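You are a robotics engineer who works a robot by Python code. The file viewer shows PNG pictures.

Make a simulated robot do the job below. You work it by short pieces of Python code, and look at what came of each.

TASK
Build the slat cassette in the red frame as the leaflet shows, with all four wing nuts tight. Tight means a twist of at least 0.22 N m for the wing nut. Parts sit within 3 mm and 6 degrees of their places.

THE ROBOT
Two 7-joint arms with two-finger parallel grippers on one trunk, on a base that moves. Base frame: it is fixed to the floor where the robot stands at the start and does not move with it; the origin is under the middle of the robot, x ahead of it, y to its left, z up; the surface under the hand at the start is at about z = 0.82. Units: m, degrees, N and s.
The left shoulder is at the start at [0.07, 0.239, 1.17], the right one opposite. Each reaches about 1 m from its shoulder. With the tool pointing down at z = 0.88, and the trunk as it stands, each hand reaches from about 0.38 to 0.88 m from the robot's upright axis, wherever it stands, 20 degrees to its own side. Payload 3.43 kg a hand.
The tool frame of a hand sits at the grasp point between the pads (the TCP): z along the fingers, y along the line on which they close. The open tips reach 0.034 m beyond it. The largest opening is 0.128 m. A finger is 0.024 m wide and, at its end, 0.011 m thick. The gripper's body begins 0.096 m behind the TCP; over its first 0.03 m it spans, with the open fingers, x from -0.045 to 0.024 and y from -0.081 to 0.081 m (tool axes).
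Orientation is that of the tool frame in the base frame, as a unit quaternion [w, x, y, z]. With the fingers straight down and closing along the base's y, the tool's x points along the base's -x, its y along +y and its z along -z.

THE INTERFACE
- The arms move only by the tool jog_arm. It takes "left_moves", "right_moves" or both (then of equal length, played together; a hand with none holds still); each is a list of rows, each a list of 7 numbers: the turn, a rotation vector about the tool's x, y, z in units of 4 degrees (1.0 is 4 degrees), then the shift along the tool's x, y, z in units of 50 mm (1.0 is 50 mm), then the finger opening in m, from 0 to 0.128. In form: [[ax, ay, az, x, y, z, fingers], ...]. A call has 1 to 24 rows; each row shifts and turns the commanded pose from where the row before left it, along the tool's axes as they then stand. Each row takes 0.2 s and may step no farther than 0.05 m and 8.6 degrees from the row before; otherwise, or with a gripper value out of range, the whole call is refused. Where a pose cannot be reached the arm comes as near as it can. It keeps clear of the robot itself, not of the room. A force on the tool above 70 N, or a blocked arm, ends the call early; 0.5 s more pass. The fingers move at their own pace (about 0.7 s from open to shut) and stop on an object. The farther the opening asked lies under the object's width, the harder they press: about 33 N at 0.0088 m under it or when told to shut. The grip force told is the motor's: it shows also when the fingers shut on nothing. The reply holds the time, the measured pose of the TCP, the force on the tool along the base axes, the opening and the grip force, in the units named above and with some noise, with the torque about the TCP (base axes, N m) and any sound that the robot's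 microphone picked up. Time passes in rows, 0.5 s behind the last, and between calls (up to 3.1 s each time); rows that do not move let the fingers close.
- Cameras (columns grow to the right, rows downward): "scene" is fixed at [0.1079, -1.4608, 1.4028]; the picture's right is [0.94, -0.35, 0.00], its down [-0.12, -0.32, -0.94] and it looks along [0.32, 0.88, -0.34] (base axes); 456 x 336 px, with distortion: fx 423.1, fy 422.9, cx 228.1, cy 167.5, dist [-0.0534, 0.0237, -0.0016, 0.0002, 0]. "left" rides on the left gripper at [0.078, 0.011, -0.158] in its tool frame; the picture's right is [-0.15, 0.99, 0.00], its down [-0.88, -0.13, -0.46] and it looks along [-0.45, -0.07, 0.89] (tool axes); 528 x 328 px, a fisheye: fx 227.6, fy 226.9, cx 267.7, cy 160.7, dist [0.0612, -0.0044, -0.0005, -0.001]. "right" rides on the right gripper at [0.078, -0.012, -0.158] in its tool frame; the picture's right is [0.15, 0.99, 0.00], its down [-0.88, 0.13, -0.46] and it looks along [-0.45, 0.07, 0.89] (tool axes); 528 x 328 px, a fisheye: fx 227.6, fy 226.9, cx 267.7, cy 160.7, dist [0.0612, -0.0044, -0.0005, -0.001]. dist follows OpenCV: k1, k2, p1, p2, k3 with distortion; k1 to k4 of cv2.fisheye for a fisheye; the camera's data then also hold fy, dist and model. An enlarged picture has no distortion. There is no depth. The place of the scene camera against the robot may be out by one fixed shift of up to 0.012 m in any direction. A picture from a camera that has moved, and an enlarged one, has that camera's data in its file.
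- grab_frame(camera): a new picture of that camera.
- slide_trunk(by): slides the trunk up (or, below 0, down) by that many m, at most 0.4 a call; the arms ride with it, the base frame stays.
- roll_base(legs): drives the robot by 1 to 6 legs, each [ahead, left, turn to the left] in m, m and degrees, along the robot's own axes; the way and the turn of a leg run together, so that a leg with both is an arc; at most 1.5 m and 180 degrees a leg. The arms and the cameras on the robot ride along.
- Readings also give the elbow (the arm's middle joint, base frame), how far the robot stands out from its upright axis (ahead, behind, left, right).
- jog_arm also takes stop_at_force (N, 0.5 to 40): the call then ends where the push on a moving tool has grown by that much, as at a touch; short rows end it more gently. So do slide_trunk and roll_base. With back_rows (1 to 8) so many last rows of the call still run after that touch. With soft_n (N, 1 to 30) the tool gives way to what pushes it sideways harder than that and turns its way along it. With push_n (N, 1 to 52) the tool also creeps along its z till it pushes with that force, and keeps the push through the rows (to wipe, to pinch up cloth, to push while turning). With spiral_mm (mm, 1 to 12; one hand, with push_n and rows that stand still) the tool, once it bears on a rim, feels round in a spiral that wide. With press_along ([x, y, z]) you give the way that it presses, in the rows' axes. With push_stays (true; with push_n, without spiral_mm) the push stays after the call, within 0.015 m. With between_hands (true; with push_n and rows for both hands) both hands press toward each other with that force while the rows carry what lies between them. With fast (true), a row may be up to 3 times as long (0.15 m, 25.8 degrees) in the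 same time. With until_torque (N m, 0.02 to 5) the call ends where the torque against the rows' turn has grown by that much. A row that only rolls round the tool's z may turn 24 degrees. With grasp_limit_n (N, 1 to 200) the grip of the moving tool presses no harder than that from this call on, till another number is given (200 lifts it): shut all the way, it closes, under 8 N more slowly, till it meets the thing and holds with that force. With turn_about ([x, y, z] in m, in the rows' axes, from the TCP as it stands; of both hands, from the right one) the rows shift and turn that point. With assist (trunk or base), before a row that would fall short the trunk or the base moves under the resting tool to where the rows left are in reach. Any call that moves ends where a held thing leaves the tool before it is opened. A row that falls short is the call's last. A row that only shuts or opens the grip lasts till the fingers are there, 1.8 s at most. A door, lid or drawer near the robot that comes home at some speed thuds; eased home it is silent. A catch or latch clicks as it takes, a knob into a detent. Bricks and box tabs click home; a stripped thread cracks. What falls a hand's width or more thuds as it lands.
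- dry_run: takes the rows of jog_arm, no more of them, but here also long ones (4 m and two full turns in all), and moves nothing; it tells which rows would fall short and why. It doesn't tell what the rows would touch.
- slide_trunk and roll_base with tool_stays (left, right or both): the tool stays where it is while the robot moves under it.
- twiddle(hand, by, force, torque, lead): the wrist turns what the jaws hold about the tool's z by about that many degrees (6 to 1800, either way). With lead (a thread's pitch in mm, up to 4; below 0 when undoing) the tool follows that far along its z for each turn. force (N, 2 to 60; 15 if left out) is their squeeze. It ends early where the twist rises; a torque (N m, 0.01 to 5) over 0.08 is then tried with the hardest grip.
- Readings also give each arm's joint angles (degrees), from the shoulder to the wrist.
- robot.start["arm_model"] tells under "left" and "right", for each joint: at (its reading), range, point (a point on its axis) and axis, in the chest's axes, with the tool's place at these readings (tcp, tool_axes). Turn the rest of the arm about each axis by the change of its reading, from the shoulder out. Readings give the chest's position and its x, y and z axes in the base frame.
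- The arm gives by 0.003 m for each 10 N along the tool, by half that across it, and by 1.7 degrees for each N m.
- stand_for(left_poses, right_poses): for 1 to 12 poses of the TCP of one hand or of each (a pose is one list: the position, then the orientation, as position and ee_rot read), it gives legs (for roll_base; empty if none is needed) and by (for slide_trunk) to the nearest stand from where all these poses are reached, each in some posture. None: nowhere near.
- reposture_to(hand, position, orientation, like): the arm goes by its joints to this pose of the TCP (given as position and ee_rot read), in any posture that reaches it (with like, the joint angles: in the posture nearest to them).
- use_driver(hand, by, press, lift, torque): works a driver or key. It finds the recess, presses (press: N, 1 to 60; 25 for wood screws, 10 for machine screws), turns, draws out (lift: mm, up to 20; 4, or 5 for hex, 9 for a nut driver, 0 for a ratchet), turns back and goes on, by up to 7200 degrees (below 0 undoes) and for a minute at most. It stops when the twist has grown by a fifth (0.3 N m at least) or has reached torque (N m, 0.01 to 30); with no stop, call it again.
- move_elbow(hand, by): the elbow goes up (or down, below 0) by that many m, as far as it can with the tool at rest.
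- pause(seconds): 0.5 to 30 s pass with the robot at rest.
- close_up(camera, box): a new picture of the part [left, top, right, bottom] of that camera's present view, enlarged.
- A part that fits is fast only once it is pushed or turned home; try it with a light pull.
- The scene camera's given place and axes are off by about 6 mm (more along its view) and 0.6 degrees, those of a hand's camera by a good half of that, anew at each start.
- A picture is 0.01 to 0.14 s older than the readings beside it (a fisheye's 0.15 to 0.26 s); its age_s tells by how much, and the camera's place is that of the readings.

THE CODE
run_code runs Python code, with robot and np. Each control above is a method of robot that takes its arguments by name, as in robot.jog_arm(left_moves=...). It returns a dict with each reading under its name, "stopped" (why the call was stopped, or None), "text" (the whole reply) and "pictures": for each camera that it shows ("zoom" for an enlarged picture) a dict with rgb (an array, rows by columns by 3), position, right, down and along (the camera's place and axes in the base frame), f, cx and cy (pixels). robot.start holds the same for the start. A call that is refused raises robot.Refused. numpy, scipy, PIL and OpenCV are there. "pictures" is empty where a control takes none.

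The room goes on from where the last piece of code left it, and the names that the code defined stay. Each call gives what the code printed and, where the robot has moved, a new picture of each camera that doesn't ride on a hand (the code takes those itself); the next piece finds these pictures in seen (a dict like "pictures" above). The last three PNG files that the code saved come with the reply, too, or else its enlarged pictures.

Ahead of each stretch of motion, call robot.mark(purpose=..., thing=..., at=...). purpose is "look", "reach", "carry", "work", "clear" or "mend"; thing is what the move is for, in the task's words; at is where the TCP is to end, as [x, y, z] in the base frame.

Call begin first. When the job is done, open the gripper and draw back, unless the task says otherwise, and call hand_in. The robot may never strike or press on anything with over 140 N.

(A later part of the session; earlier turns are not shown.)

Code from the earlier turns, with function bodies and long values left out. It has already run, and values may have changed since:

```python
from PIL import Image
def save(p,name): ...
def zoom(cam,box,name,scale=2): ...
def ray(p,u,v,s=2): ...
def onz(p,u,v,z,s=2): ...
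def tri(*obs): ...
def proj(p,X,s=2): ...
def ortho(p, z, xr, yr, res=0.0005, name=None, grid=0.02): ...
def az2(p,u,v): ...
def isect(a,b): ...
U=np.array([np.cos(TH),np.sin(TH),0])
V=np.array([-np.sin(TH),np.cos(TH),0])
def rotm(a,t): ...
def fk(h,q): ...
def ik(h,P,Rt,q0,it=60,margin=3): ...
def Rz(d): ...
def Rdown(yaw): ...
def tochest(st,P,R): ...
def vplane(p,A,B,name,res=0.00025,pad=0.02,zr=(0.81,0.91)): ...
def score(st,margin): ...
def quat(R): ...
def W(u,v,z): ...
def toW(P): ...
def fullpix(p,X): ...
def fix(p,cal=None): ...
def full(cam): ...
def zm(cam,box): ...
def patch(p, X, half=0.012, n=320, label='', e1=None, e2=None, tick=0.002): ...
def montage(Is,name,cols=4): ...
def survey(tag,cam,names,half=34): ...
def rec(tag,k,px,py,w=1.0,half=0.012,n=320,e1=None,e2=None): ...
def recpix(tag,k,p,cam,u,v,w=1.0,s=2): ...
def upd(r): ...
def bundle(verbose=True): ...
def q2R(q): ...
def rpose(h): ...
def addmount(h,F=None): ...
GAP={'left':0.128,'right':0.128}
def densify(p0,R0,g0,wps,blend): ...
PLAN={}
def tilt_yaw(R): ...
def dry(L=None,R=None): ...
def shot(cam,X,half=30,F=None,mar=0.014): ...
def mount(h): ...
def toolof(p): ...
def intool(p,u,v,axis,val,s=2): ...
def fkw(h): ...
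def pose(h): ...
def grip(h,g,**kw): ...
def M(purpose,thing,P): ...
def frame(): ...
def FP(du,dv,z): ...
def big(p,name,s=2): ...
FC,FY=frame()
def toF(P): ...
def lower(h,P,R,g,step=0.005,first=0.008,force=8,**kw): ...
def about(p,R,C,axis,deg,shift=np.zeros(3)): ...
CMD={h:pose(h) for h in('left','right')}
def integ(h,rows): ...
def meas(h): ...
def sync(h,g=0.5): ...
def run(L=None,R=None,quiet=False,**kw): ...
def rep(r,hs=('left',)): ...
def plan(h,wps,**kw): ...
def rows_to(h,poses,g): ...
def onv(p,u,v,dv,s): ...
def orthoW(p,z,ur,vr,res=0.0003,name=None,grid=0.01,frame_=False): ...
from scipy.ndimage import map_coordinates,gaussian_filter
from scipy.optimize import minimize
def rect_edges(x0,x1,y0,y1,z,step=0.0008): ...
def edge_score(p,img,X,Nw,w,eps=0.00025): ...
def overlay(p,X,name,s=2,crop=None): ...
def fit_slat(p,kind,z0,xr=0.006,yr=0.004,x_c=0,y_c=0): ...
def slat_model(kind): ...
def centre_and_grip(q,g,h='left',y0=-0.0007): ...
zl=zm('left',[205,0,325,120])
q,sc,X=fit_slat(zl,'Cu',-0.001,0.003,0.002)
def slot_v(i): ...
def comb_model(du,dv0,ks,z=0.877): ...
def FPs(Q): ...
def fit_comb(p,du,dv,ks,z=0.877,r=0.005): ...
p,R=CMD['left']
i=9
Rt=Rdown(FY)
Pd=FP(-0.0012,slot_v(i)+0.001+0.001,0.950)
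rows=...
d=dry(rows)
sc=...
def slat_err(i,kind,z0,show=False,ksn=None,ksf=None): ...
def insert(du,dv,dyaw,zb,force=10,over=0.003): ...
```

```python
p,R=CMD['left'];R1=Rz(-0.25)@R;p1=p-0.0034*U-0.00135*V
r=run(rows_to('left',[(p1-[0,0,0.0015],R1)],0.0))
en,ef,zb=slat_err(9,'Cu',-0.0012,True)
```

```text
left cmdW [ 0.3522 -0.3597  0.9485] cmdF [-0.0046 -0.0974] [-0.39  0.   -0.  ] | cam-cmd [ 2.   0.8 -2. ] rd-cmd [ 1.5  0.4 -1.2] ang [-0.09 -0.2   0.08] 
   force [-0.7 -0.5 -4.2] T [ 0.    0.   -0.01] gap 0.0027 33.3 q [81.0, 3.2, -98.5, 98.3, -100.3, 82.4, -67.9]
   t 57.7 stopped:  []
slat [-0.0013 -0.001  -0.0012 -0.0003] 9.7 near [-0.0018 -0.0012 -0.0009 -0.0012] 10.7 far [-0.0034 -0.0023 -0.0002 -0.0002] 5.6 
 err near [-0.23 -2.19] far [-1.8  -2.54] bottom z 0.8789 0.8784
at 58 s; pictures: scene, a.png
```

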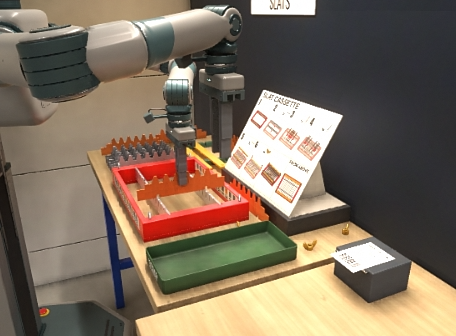

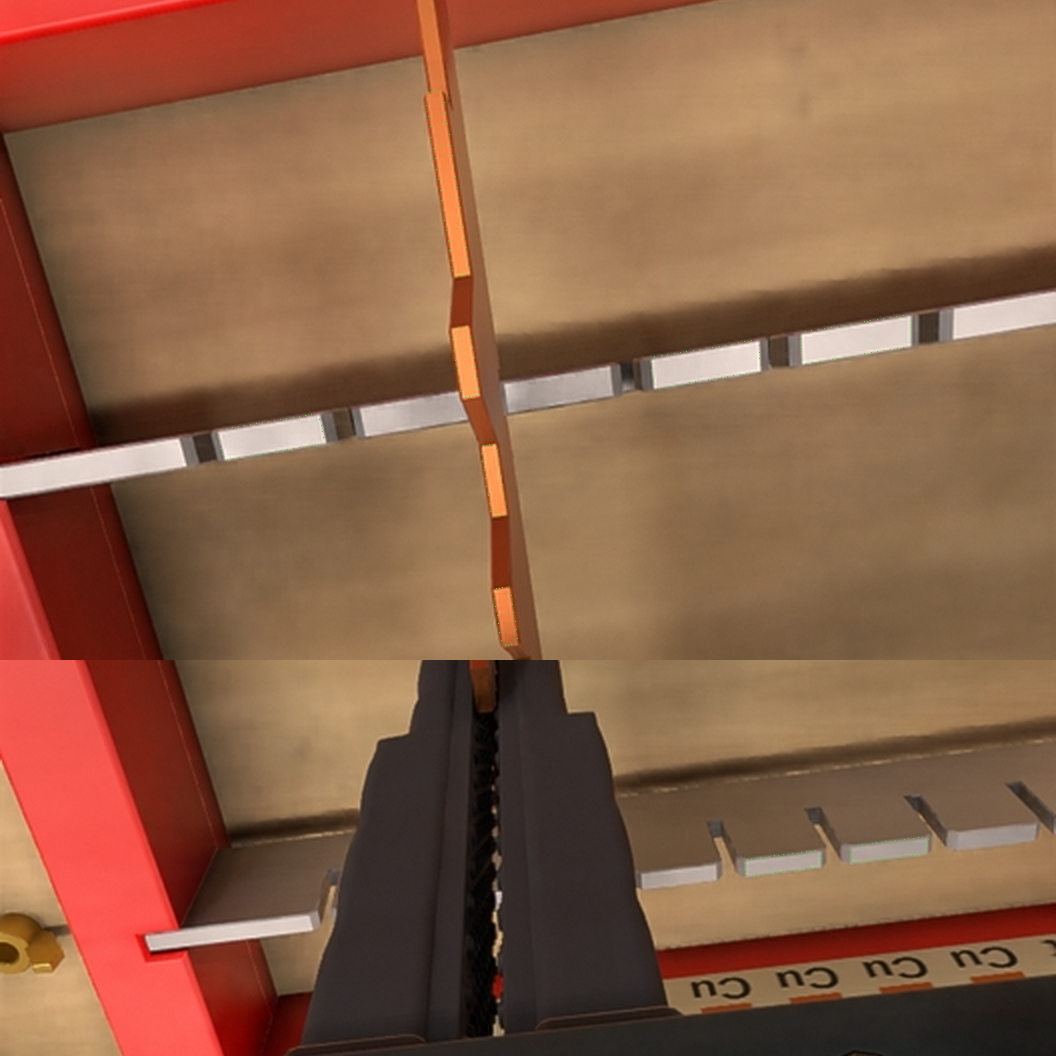

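```python
r=insert(-0.0002,-0.0018,0,0.8797)
en,ef,zb=slat_err(9,'Cu',-0.0012,True)
s2=zm('scene',[130,165,250,240]);big(s2,'b.png',3)
```

```text
left cmdW [ 0.352  -0.3615  0.9108] cmdF [-0.0048 -0.0992] [-0.39  0.   -0.  ] | cam-cmd [ 1.5 -0.2 -2.6] rd-cmd [ 1.6  0.5 -2.5] ang [0.07 0.27 0.26] 
   force [ 4.3  0.2 -3.8] T [ 0.04 -0.16  0.01] gap 0.0027 32.9 q [78.2, 2.4, -101.0, 95.9, -103.6, 80.3, -68.3]
   t 60.4 stopped:  []
slat [-0.0013 -0.001  -0.001  -0.0005] 9.6 near [-0.0026 -0.0022 -0.0011 -0.0005] 9.4 far [-0.005  -0.0032 -0.0003 -0.    ] 5.6 
 err near [-0.93 -0.37] far [-3.36 -0.99] bottom z 0.8398 0.8406
at 60 s; pictures: scene, a.png, b.png
```

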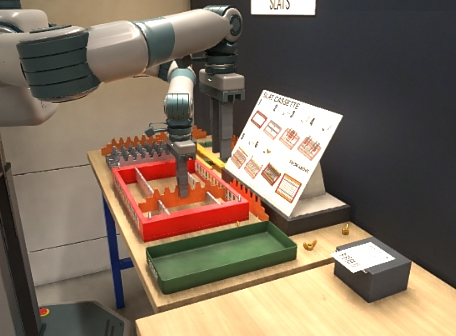

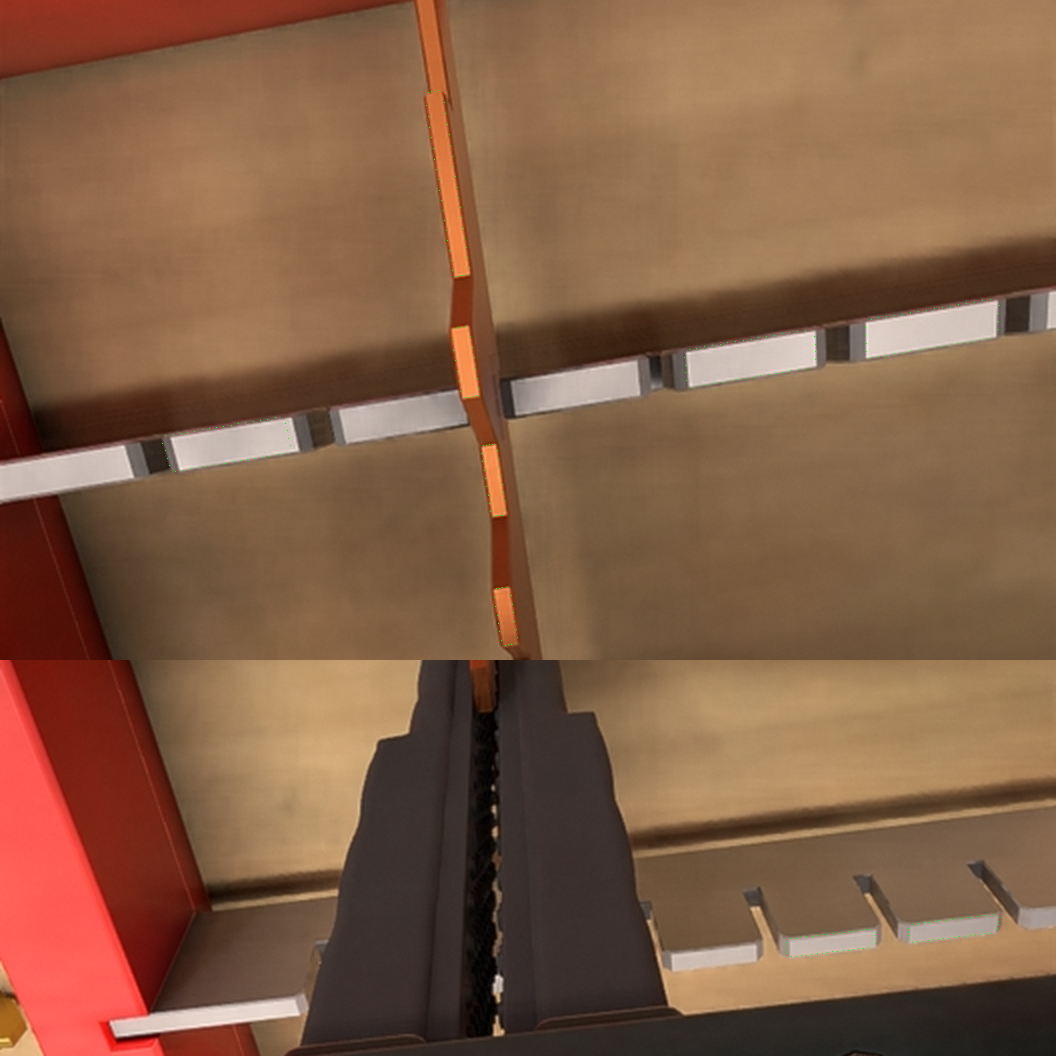

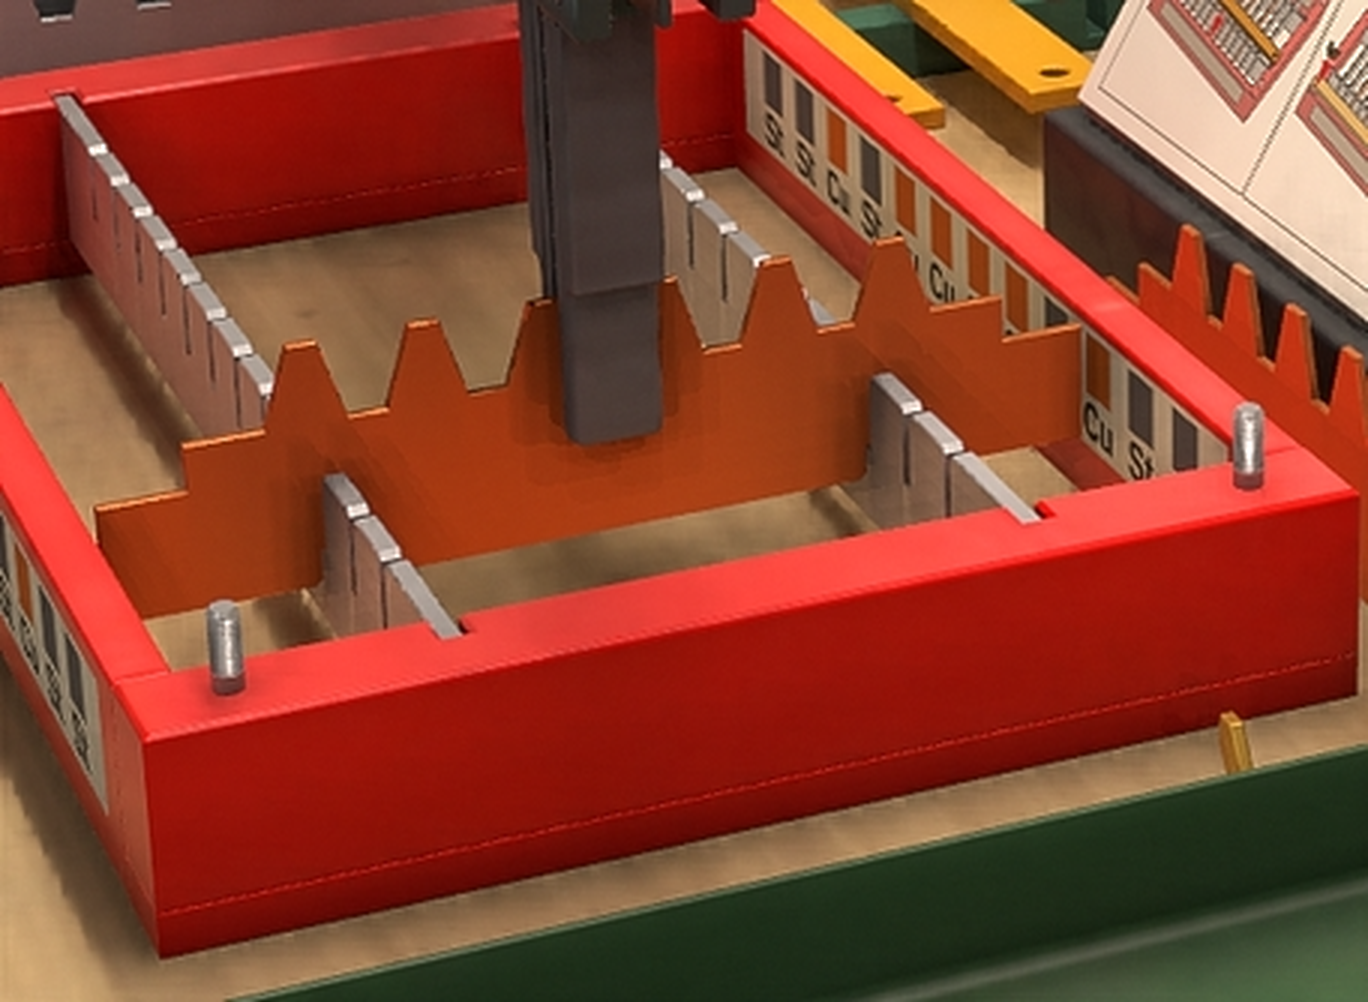

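```python
p,R=CMD['left']
r=run(rows_to('left',[(p+U*0.0008-[0,0,0.0015*k],R) for k in range(1,5)],0.0),stop_at_force=9)
en,ef,zb=slat_err(9,'Cu',-0.0012)
s2=zm('scene',[130,165,250,240]);big(s2,'b.png',3)
```

```text
left cmdW [ 0.3528 -0.3615  0.9081] cmdF [-0.004  -0.0992] [-0.39  0.   -0.  ] | cam-cmd [1.3 0.5 0.3] rd-cmd [ 1.1  0.5 -0.3] ang [-0.03 -0.01  0.29] 
   force [ 1.9  1.  -2.4] T [0.03 0.02 0.01] gap 0.0027 32.9 q [78.1, 2.5, -100.9, 95.7, -103.3, 80.2, -68.7]
   t 62.0 stopped: stopped in row 4 (left hand): the force on the tool changed by as much as was asked; the c []
slat [-0.0013 -0.001  -0.0011 -0.0005] 9.7 near [-0.0023 -0.0005 -0.0005 -0.0012] 11.1 far [-0.0026 -0.0013  0.      0.0005] 5.8 
 err near [-0.85  0.42] far [-1.18  0.28] bottom z 0.8406 0.8406
at 62 s; pictures: scene, b.png
```

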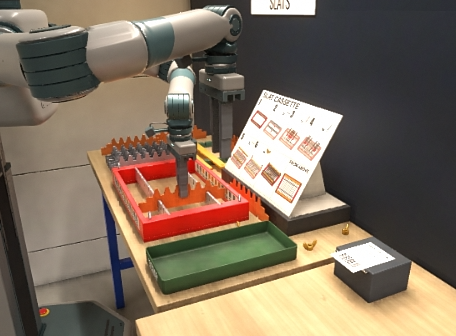

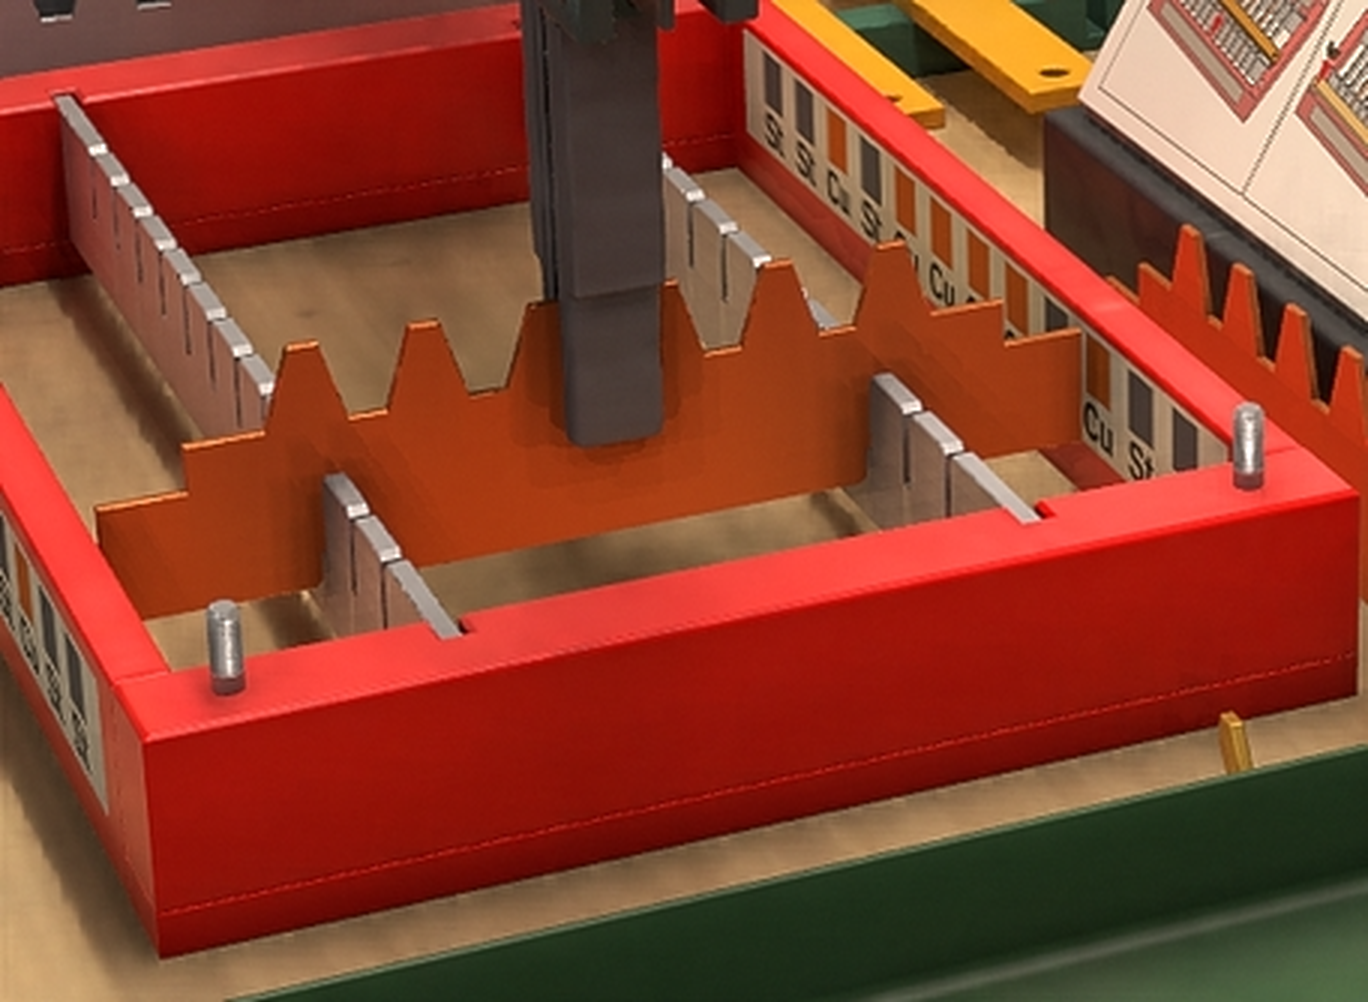

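```python
def release(thing,g=0.012):
    p,R=CMD['left'];M('clear',thing,p+[0,0,0.06]);grip('left',g,quiet=True);sync('left',0.7)
def go(wps,blend,show=False,**kw):
    rows=plan('left',wps,blend=blend,**kw)
    if show:print(np.array([np.r_[toW(p),tilt_yaw(R)] for p,R in PLAN['left']]).round(3))
    d=robot.dry_run(left_moves=rows[:24])
    if 'every row' not in d['text']:raise RuntimeError(d['text'])
    r=run(rows)
    if r['stopped']:raise RuntimeError(r['stopped'])
    return r
def to_rack(u,v,thing,g=0.016,z=0.889):
    p,R=CMD['left'];P=W(u,v,z);Rg=Rdown(-0.2);M('reach',thing,P)
    v0=toW(p)[1];vm=min(0.03,(v0+v)/2+0.05)
    return go([(p+[0,0,0.066],R,GAP['left']),(W(0.385,vm,0.975),Rg,g),(P+[0,0,0.078],Rg,g),(P,Rg,g)],[(0.028,0.06),0.15,(0.06,0.035)])
def look_slat(kind,name='a.png',xr=0.007,yr=0.005):
    zl=zm('left',[195,0,335,130]);q,sc,X=fit_slat(zl,kind,-0.001,xr,yr);print('in hand',q,round(sc,1))
    if name:overlay(fix(zl),X,name,1)
    return q,sc
release('copper slat 1')
r=to_rack(0.3495,0.2785,'copper slat 2')
q,sc=look_slat('Cu')
```

```text
left cmdW [0.3495 0.2785 0.889 ] cmdF [-0.0089  0.5409] [-0.2  0.  -0. ] | cam-cmd [ 2.4 -1.3  0.4] rd-cmd [ 1.1 -0.6 -0.7] ang [-0.26 -0.24 -0.11] 
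   force [ 0.9 -0.5  0.2] T [-0.03  0.    0.  ] gap 0.0152 0.0 q [73.3, 94.1, -108.9, 128.2, -112.7, 62.0, -124.7]
   t 67.7 stopped:  []
in hand [ 0.0021  0.0003 -0.0017 -0.0017] 11.4
at 68 s; pictures: scene, a.png
```

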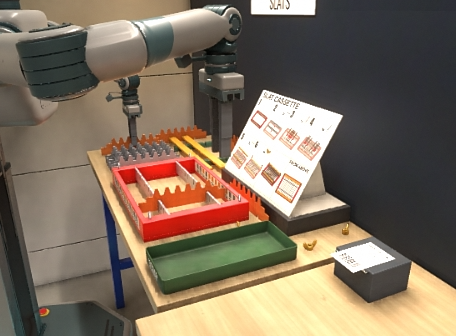

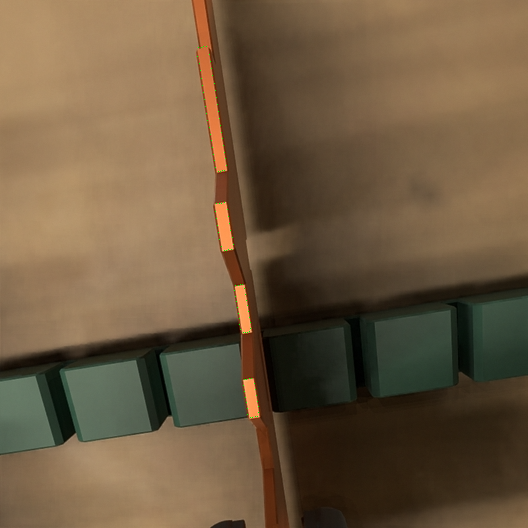

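```python
XN=0.0764
def pick(q,kind,g):
    p,R=CMD['left'];dy=q[1]+0.001
    rows=(rows_to('left',[(p+R@np.array([q[0] if abs(q[0])>0.003 else 0,dy,0]),R)],g) if abs(dy)>0.0016 else [])+[[0,0,0,0,0,0,0.0]]
    r=run(rows);q,sc=look_slat(kind,None,0.007,0.002);sync('left',0.5);return q
def slat_err(i,kind,z0,show=False,x_c=0):
    zn=zm('left',[175,0,355,110]);zf=zm('left',[165,130,385,215])
    qs,s1,Xs=fit_slat(zn,kind,z0,0.004,0.002,x_c)
    ok=lambda k:-5.01<=(5.5-i)+k<=5.01
    qn,s2,Xn=fit_comb(zn,-0.075,slot_v(i),[k for k in(-2.5,-1.5,-0.5,0.5,1.5,2.5) if ok(k)])
    qf,s3,Xf=fit_comb(zf,0.075,slot_v(i),[k for k in(-3.5,-2.5,2.5,3.5) if ok(k)])
    P,R=toolof(zn);B=[toF(P+R@np.array([qs[0]+x,qs[1]+qs[3]*x,qs[2]+0.069])) for x in(XN,XN-0.15)]
    en=np.array([-0.075+qn[0],slot_v(i)+qn[1]])-B[0][:2];ef=np.array([0.075+qf[0],slot_v(i)+qf[1]])-B[1][:2]
    h=(B[0][2]+B[1][2])/2-0.877-qn[2]
    print('slat',qs,round(s1,1),'near',qn,round(s2,1),'far',qf,round(s3,1),'\n err near',(en*1000).round(2),'far',(ef*1000).round(2),'above comb',round(h*1000,1),'tilt',tilt_yaw(R).round(2))
    if show:
        a=overlay(fix(zn),np.r_[Xs,Xn],None);b=overlay(fix(zf),Xf,None);I=Image.new('RGB',(1056,760));I.paste(a.crop((0,280,1056,780)),(0,0));I.paste(b.crop((0,440,1056,700)),(0,500));I.save('a.png')
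    return en,ef,h
def insert(en,ef,h,force=10,over=0.004):
    dv=en[1]+0.25*np.clip(ef[1]-en[1],-0.001,0.001);du=en[0]
    p,R=CMD['left'];p1=p+du*U+dv*V
    tot=h+0.036+over;a=max(h-0.002,0.001)
    ps=[(p1-[0,0,a*0.5],R),(p1-[0,0,a],R)]
    n=int(np.ceil((tot-a)/0.0048));ps+=[(p1-[0,0,a+(tot-a)*k/n],R) for k in range(1,n+1)]
    return run(rows_to('left',ps,0.0),stop_at_force=force)
def hover_pose(i,q): return FP(q[0]+0.0003,slot_v(i)+0.0005,0.877+0.008+0.069+q[2]+0.001)
def carry(i,q,thing,kind,Rt=None,zc=0.99):
    p,R=CMD['left'];Rt=Rdown(FY-0.1) if Rt is None else Rt;Pd=hover_pose(i,q);M('carry',thing,FP(0,slot_v(i),0.909))
    v0=toW(p)[1];vm=min(0.02,(v0+toW(Pd)[1])/2+0.03)
    P1=p.copy();P1[2]=zc;P2=Pd.copy();P2[2]=zc
    go([(P1,R,0),(W(0.395,vm,zc),Rt,0),(P2,Rt,0),(Pd,Rt,0)],[(0.045,0.05),0.15,(0.05,0.024)])
    return slat_err(i,kind,q[2],True,q[0])
q=pick(q,'Cu',0.016)
en,ef,h=carry(7,q,'copper slat 2','Cu')
```

```text
left cmdW [0.3495 0.2785 0.889 ] cmdF [-0.0089  0.5409] [-0.2  0.  -0. ] | cam-cmd [1.5 0.4 0.8] rd-cmd [1.3 2.7 0. ] ang [-0.08 -0.26  0.23] 
   force [0.4 4.6 1.4] T [ 0.15 -0.01  0.09] gap 0.0026 33.8 q [73.4, 94.1, -108.8, 128.3, -112.8, 62.4, -124.4]
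   t 68.3 stopped:  []
in hand [ 0.0026 -0.0011 -0.0015 -0.001 ] 11.1
left cmdW [ 0.3598 -0.3039  0.9535] cmdF [ 0.0029 -0.0415] [-0.24  0.   -0.  ] | cam-cmd [-0.2 -1.5  0.3] rd-cmd [ 0.1 -0.5  0.8] ang [-0.1  -0.13 -0.15] 
   force [-0.9 -0.  -3.3] T [ 0.02 -0.    0.01] gap 0.003 33.5 q [81.6, 10.6, -98.4, 107.1, -101.0, 82.8, -66.3]
   t 73.1 stopped:  []
slat [ 0.0026 -0.001  -0.0014  0.0003] 10.0 near [-0.002  -0.0015 -0.0009 -0.0005] 8.8 far [-0.0025 -0.0019 -0.001  -0.0001] 5.7 
 err near [-0.63  0.36] far [-1.09  0.49] above comb 10.1 tilt [-0.34 -0.13 -0.15]
at 73 s; pictures: scene, a.png
```

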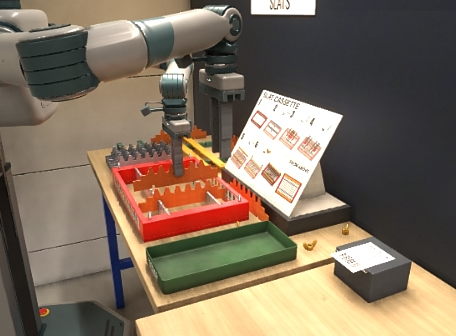

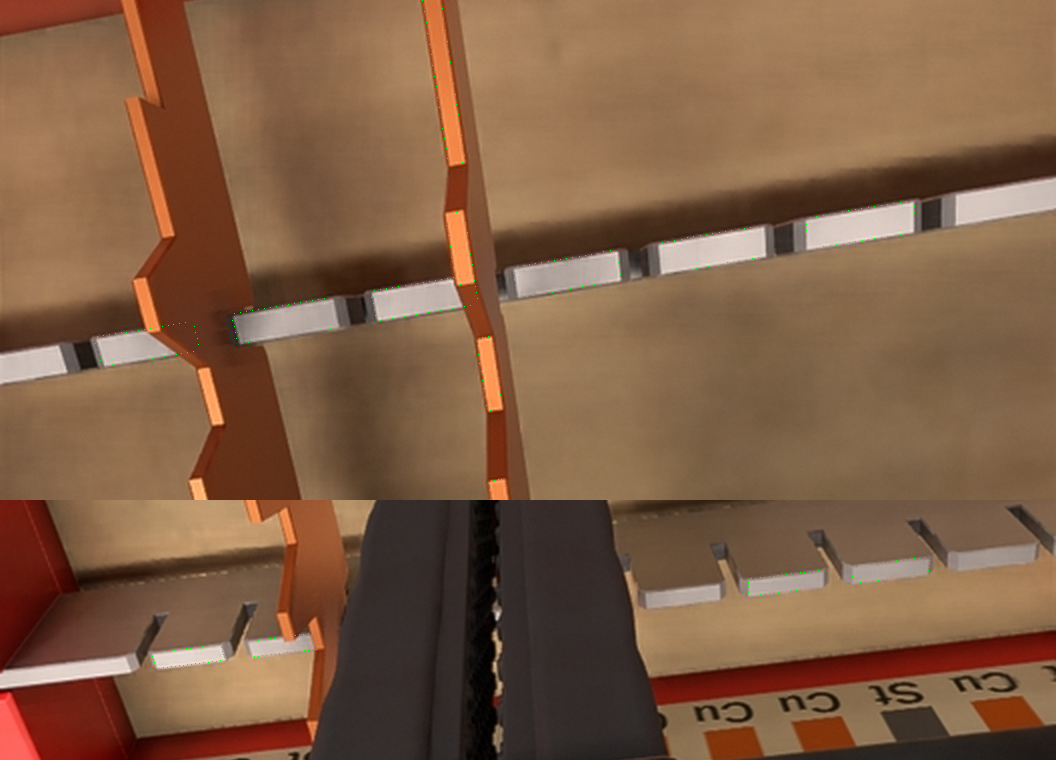

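```python
def seat_check(i,kind,q):
    zn=zm('left',[175,0,355,110]);qs,s1,Xs=fit_slat(zn,kind,q[2],0.004,0.002,q[0])
    ok=lambda k:-5.01<=(5.5-i)+k<=5.01
    qn,s2,Xn=fit_comb(zn,-0.075,slot_v(i),[k for k in(-2.5,-1.5,-0.5,0.5,1.5,2.5) if ok(k)])
    P,R=toolof(zn);B=toF(P+R@np.array([qs[0]+XN,qs[1],qs[2]+0.069]));d=B[2]-0.877-qn[2]
    print('seat depth mm',round(d*1000,1),'in hand',qs,round(s1,1),round(s2,1),'err',((np.array([-0.075+qn[0],slot_v(i)+qn[1]])-B[:2])*1000).round(1));return d,qs
r=insert(en,ef,h);d,qs=seat_check(7,'Cu',q)
if d<-0.034 and abs(qs[2]-q[2])<0.001:
    release('copper slat 2')
    p,R=CMD['left'];P=W(0.5795,0.3455,0.891);Rg=Rdown(0);M('reach','copper slat 3',P)
    go([(p+[0,0,0.066],R,0.012),(P+[0,0,0.08],Rg,0.022),(P,Rg,0.022)],[(0.028,0.06),(0.06,0.035)])
    q,sc=look_slat('Cu')
```

```text
left cmdW [ 0.3592 -0.3035  0.9034] cmdF [ 0.0023 -0.0411] [-0.24  0.   -0.  ] | cam-cmd [ 0.2 -0.6  4.1] rd-cmd [ 0.2 -0.5  2.6] ang [-0.19 -0.15 -0.36] 
   force [ 0.9 -2.4  4. ] T [-0.06  0.08  0.01] gap 0.003 33.1 q [77.7, 10.3, -101.2, 104.7, -105.4, 79.9, -67.3]
   t 75.7 stopped:  []
seat depth mm -36.0 in hand [ 0.0026 -0.001  -0.0014  0.    ] 10.1 7.9 err [-0.1  0.2]
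left cmdW [0.5795 0.3455 0.891 ] cmdF [0.221  0.6084] [ 0.  0. -0.] | cam-cmd [-2.3 -0.4 -2.3] rd-cmd [-2.1 -0.4 -2. ] ang [ 0.1   0.13 -0.03] 
   force [ 0.5 -0.1  0. ] T [-0.01 -0.01 -0.02] gap 0.0211 0.0 q [75.3, 75.9, -100.4, 84.1, -91.3, 64.7, -154.9]
   t 82.4 stopped:  []
in hand [-0.0031  0.0024  0.0028 -0.001 ] 11.4
at 82 s; pictures: scene, a.png
```

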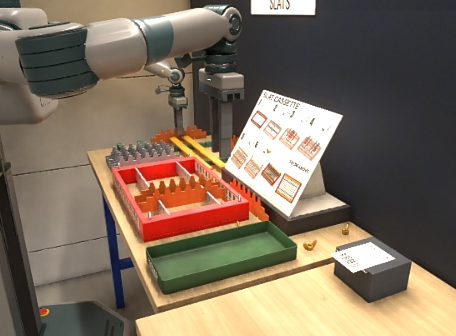

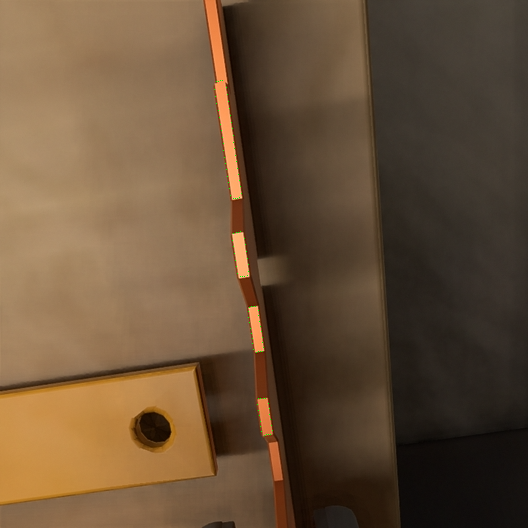

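```python
def pick(q,kind,g):
    p,R=CMD['left'];dy=q[1]+0.001;dz=np.clip(q[2],0,0.003) if q[2]>0.0015 else 0
    rows=(rows_to('left',[(p+R@np.array([q[0] if abs(q[0])>0.003 else 0,dy,dz]),R)],g) if abs(dy)>0.0016 else [])+[[0,0,0,0,0,0,0.0]]
    r=run(rows);q,sc=look_slat(kind,None,0.007,0.002);sync('left',0.5);return q
q=pick(q,'Cu',0.022)
def carry(i,q,thing,kind,Rt=None,zc=0.99,via=None):
    p,R=CMD['left'];Rt=Rdown(FY-0.1) if Rt is None else Rt;Pd=hover_pose(i,q);M('carry',thing,FP(0,slot_v(i),0.909))
    v0=toW(p)[1];vm=min(0.02,(v0+toW(Pd)[1])/2+0.03)
    P1=p.copy();P1[2]=zc;P2=Pd.copy();P2[2]=zc
    via=[(W(0.395,vm,zc),Rt,0)] if via is None else via
    go([(P1,R,0)]+via+[(P2,Rt,0),(Pd,Rt,0)],[(0.045,0.05)]+[0.15]*len(via)+[(0.05,0.024)])
    return slat_err(i,kind,q[2],True,q[0])
en,ef,h=carry(6,q,'copper slat 3','Cu',via=[(W(0.41,-0.03,0.99),Rdown(0),0)])
```

```text
left cmdW [0.5826 0.3489 0.8882] cmdF [0.224  0.6118] [ 0.  0. -0.] | cam-cmd [-2.7 -1.   0.5] rd-cmd [-2.7 -0.1 -0.5] ang [ 0.08  0.08 -0.2 ] 
   force [-1.9 -0.7  2.8] T [0.07 0.09 0.02] gap 0.0025 32.8 q [75.1, 75.5, -100.3, 83.0, -90.8, 64.7, -155.7]
   t 83.1 stopped:  []
in hand [-0.0011 -0.001   0.0024 -0.0013] 11.5
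left cmdW [ 0.3563 -0.2759  0.9574] cmdF [-0.0008 -0.0135] [-0.24  0.   -0.  ] | cam-cmd [-0.8 -2.4 -2.6] rd-cmd [-0.6 -2.2 -2.8] ang [ 0.37  0.14 -0.02] 
   force [ 0.   0.4 -2.5] T [ 0.06  0.03 -0.01] gap 0.003 33.0 q [82.0, 13.6, -98.8, 111.9, -101.7, 83.1, -64.1]
   t 88.1 stopped:  []
slat [-0.0011 -0.0009  0.0027 -0.0004] 10.1 near [-0.0014 -0.0007 -0.0011  0.    ] 8.6 far [-0.0022 -0.0012 -0.0009  0.0006] 5.3 
 err near [0.33 2.51] far [-0.49  1.3 ] above comb 7.2 tilt [ 0.13  0.14 -0.02]
at 88 s; pictures: scene, a.png
```

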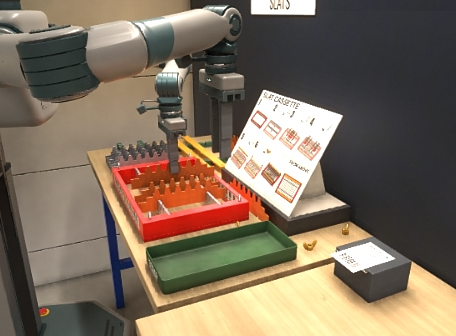

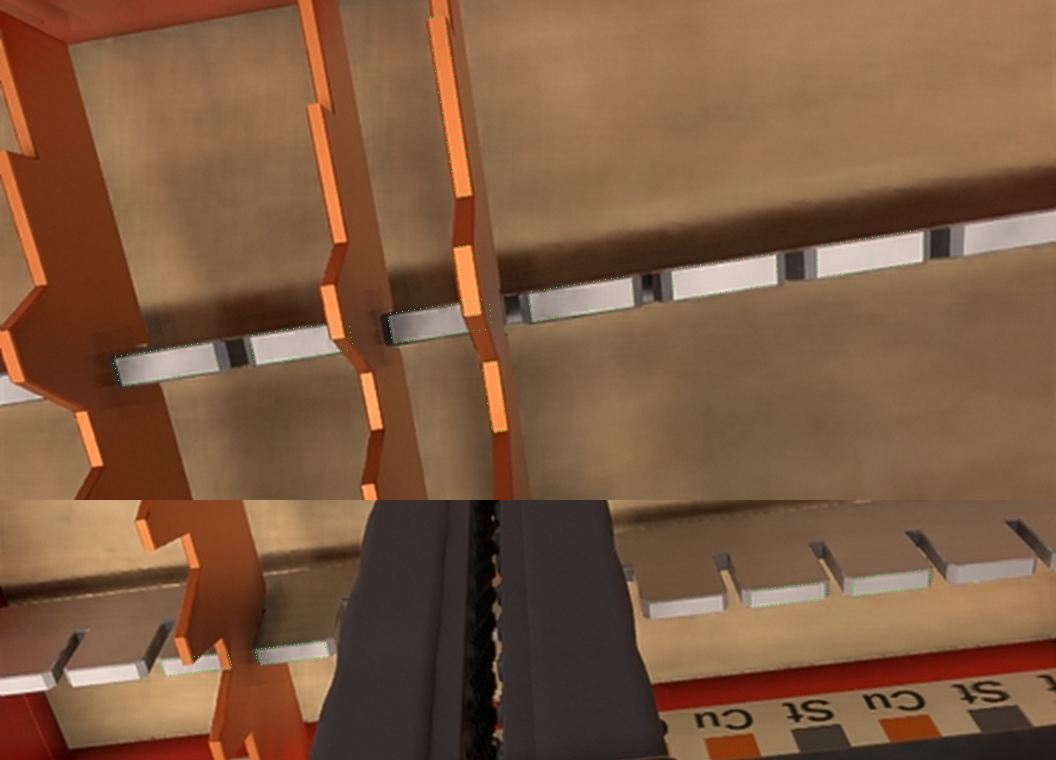

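```python
def insert(en,ef,h,force=10,over=0.004):
    d=np.clip(ef[1]+0.0002-en[1],-0.0015,0.0015);dv=en[1]+d/2;du=en[0];dy=np.degrees(d/0.15) if abs(d)>0.0006 else 0
    p,R=CMD['left'];p1=p+du*U+dv*V;R=Rz(dy)@R
    tot=h+0.036+over;a=max(h-0.002,0.001)
    ps=[(p1-[0,0,a*0.5],R),(p1-[0,0,a],R)]
    n=int(np.ceil((tot-a)/0.0048));ps+=[(p1-[0,0,a+(tot-a)*k/n],R) for k in range(1,n+1)]
    return run(rows_to('left',ps,0.0),stop_at_force=force)
r=insert(en,ef,h);d,qs=seat_check(6,'Cu',q)
zq=zm('left',[100,130,260,230]);big(zq,'a.png')
s1=zm('scene',[195,140,285,230]);big(s1,'b.png',3)
```

```text
left cmdW [ 0.3566 -0.2739  0.9342] cmdF [-0.0004 -0.0115] [-0.63  0.   -0.  ] | cam-cmd [-0.4 -0.5  0.1] rd-cmd [-0.7 -0.6 -0.1] ang [0.3  0.11 0.32] 
   force [-1.8  0.9 -1.8] T [ 0.09 -0.04  0.04] gap 0.003 33.1 q [80.3, 13.9, -100.1, 111.1, -103.6, 82.2, -65.2]
   t 90.2 stopped: stopped in row 8 (left hand): the force on the tool changed by as much as was asked; the c []
seat depth mm -13.9 in hand [-0.001  -0.001   0.0028 -0.0001] 10.1 9.0 err [-0.3 -3. ]
at 90 s; pictures: scene, a.png, b.png
```

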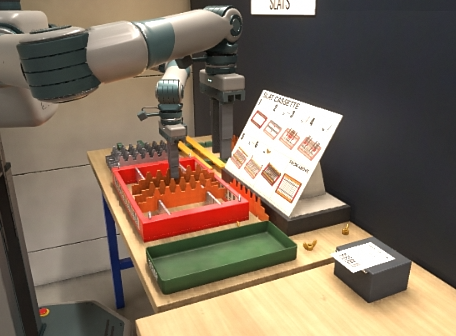

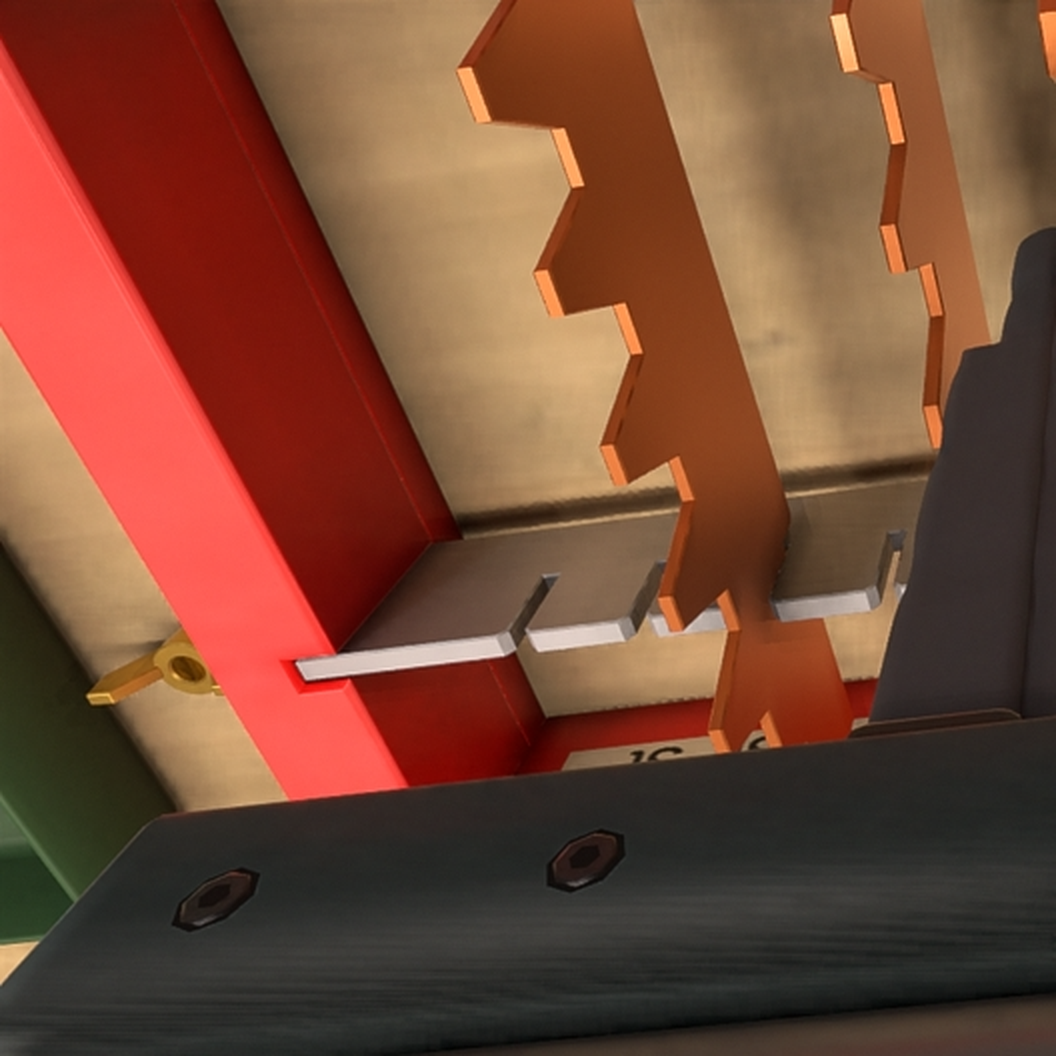

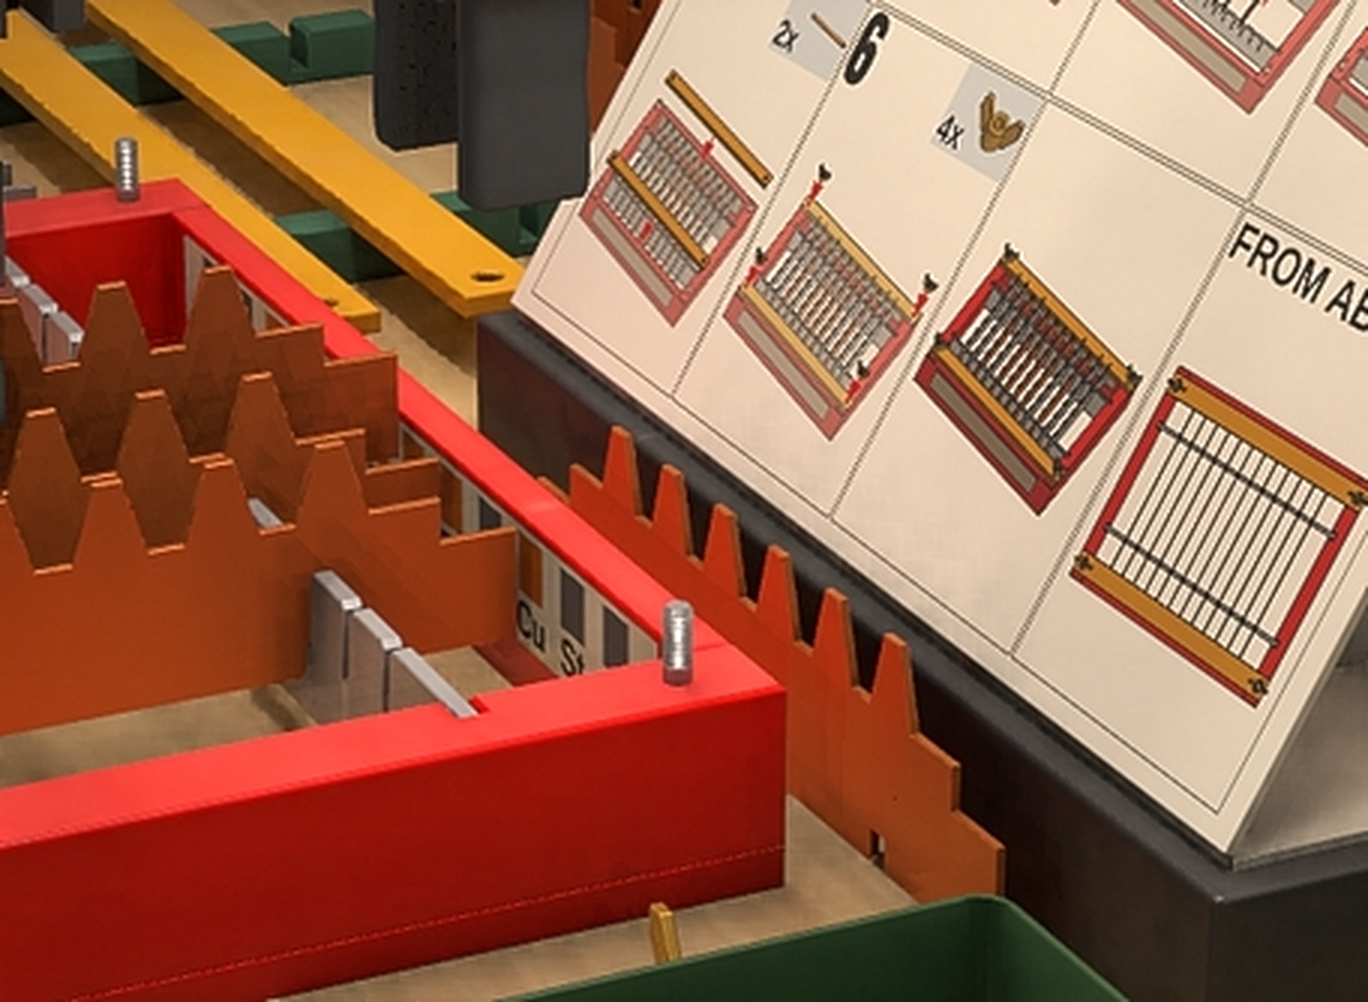

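```python
en,ef,h=slat_err(6,'Cu',q[2],True,q[0])
zl=zm('left',[215,15,295,85]);big(zl,'b.png')
```

```text
slat [-0.001  -0.001   0.0028 -0.0002] 9.9 near [-0.0013 -0.0014 -0.0007  0.0002] 8.8 far [-0.0019 -0.0016 -0.0005 -0.0003] 5.2 
 err near [-0.32 -2.98] far [-0.88 -2.82] above comb -13.8 tilt [-0.32  0.11  0.32]
at 90 s; pictures: a.png, b.png
```

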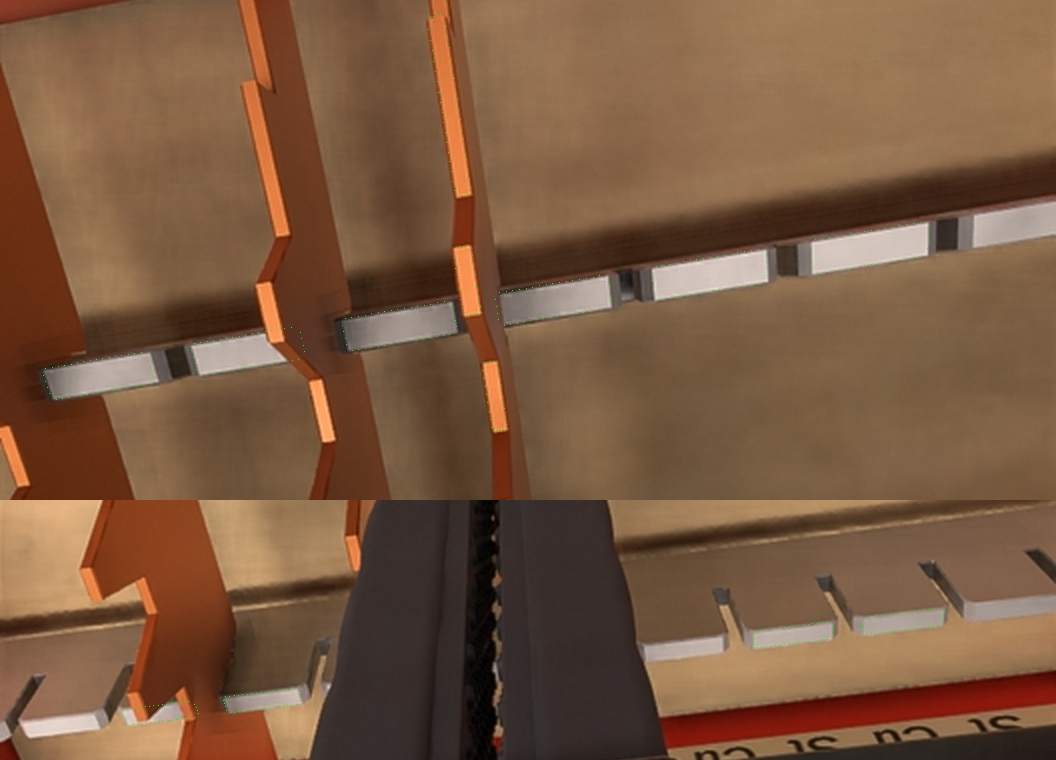

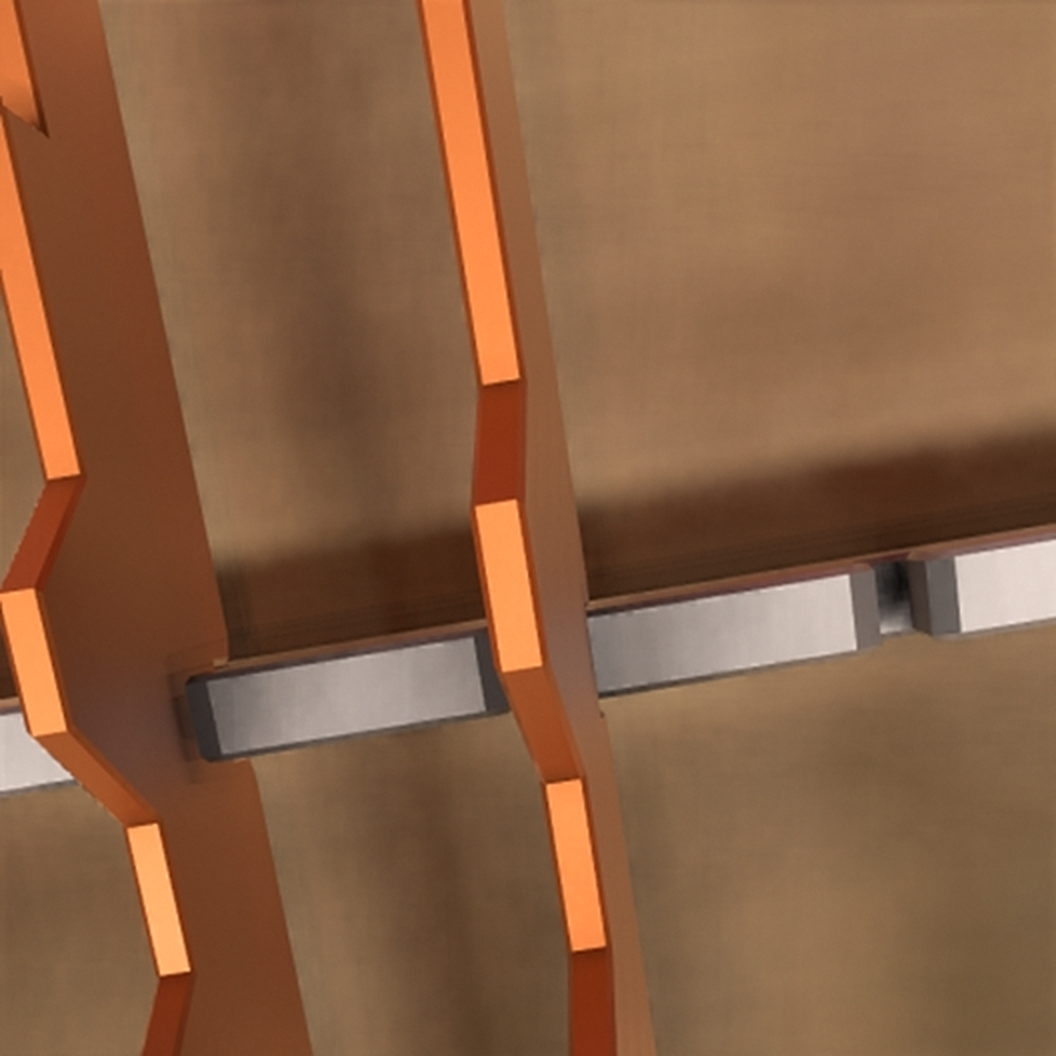

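```python
p,R=CMD['left'];p1=p-V*0.002
ps=[(p-V*0.001+[0,0,0.0005],R),(p1,R)]+[(p1-[0,0,0.027*k/6],R) for k in range(1,7)]
r=run(rows_to('left',ps,0.0),stop_at_force=10);d,qs=seat_check(6,'Cu',q)
```

```text
left cmdW [ 0.3566 -0.2759  0.9072] cmdF [-0.0004 -0.0135] [-0.63  0.   -0.  ] | cam-cmd [-0.4 -0.9  5.5] rd-cmd [-2.5 -0.2  5.1] ang [ 0.23 -0.01  0.06] 
   force [-3.   0.5  5.7] T [ 0.03  0.05 -0.01] gap 0.003 32.7 q [78.3, 13.4, -101.3, 109.3, -105.7, 80.8, -65.9]
   t 92.3 stopped:  []
seat depth mm -35.8 in hand [-0.0011 -0.001   0.003  -0.0006] 9.9 9.4 err [-0.3 -0.2]
at 92 s; pictures: scene, 365_zoom.png
```

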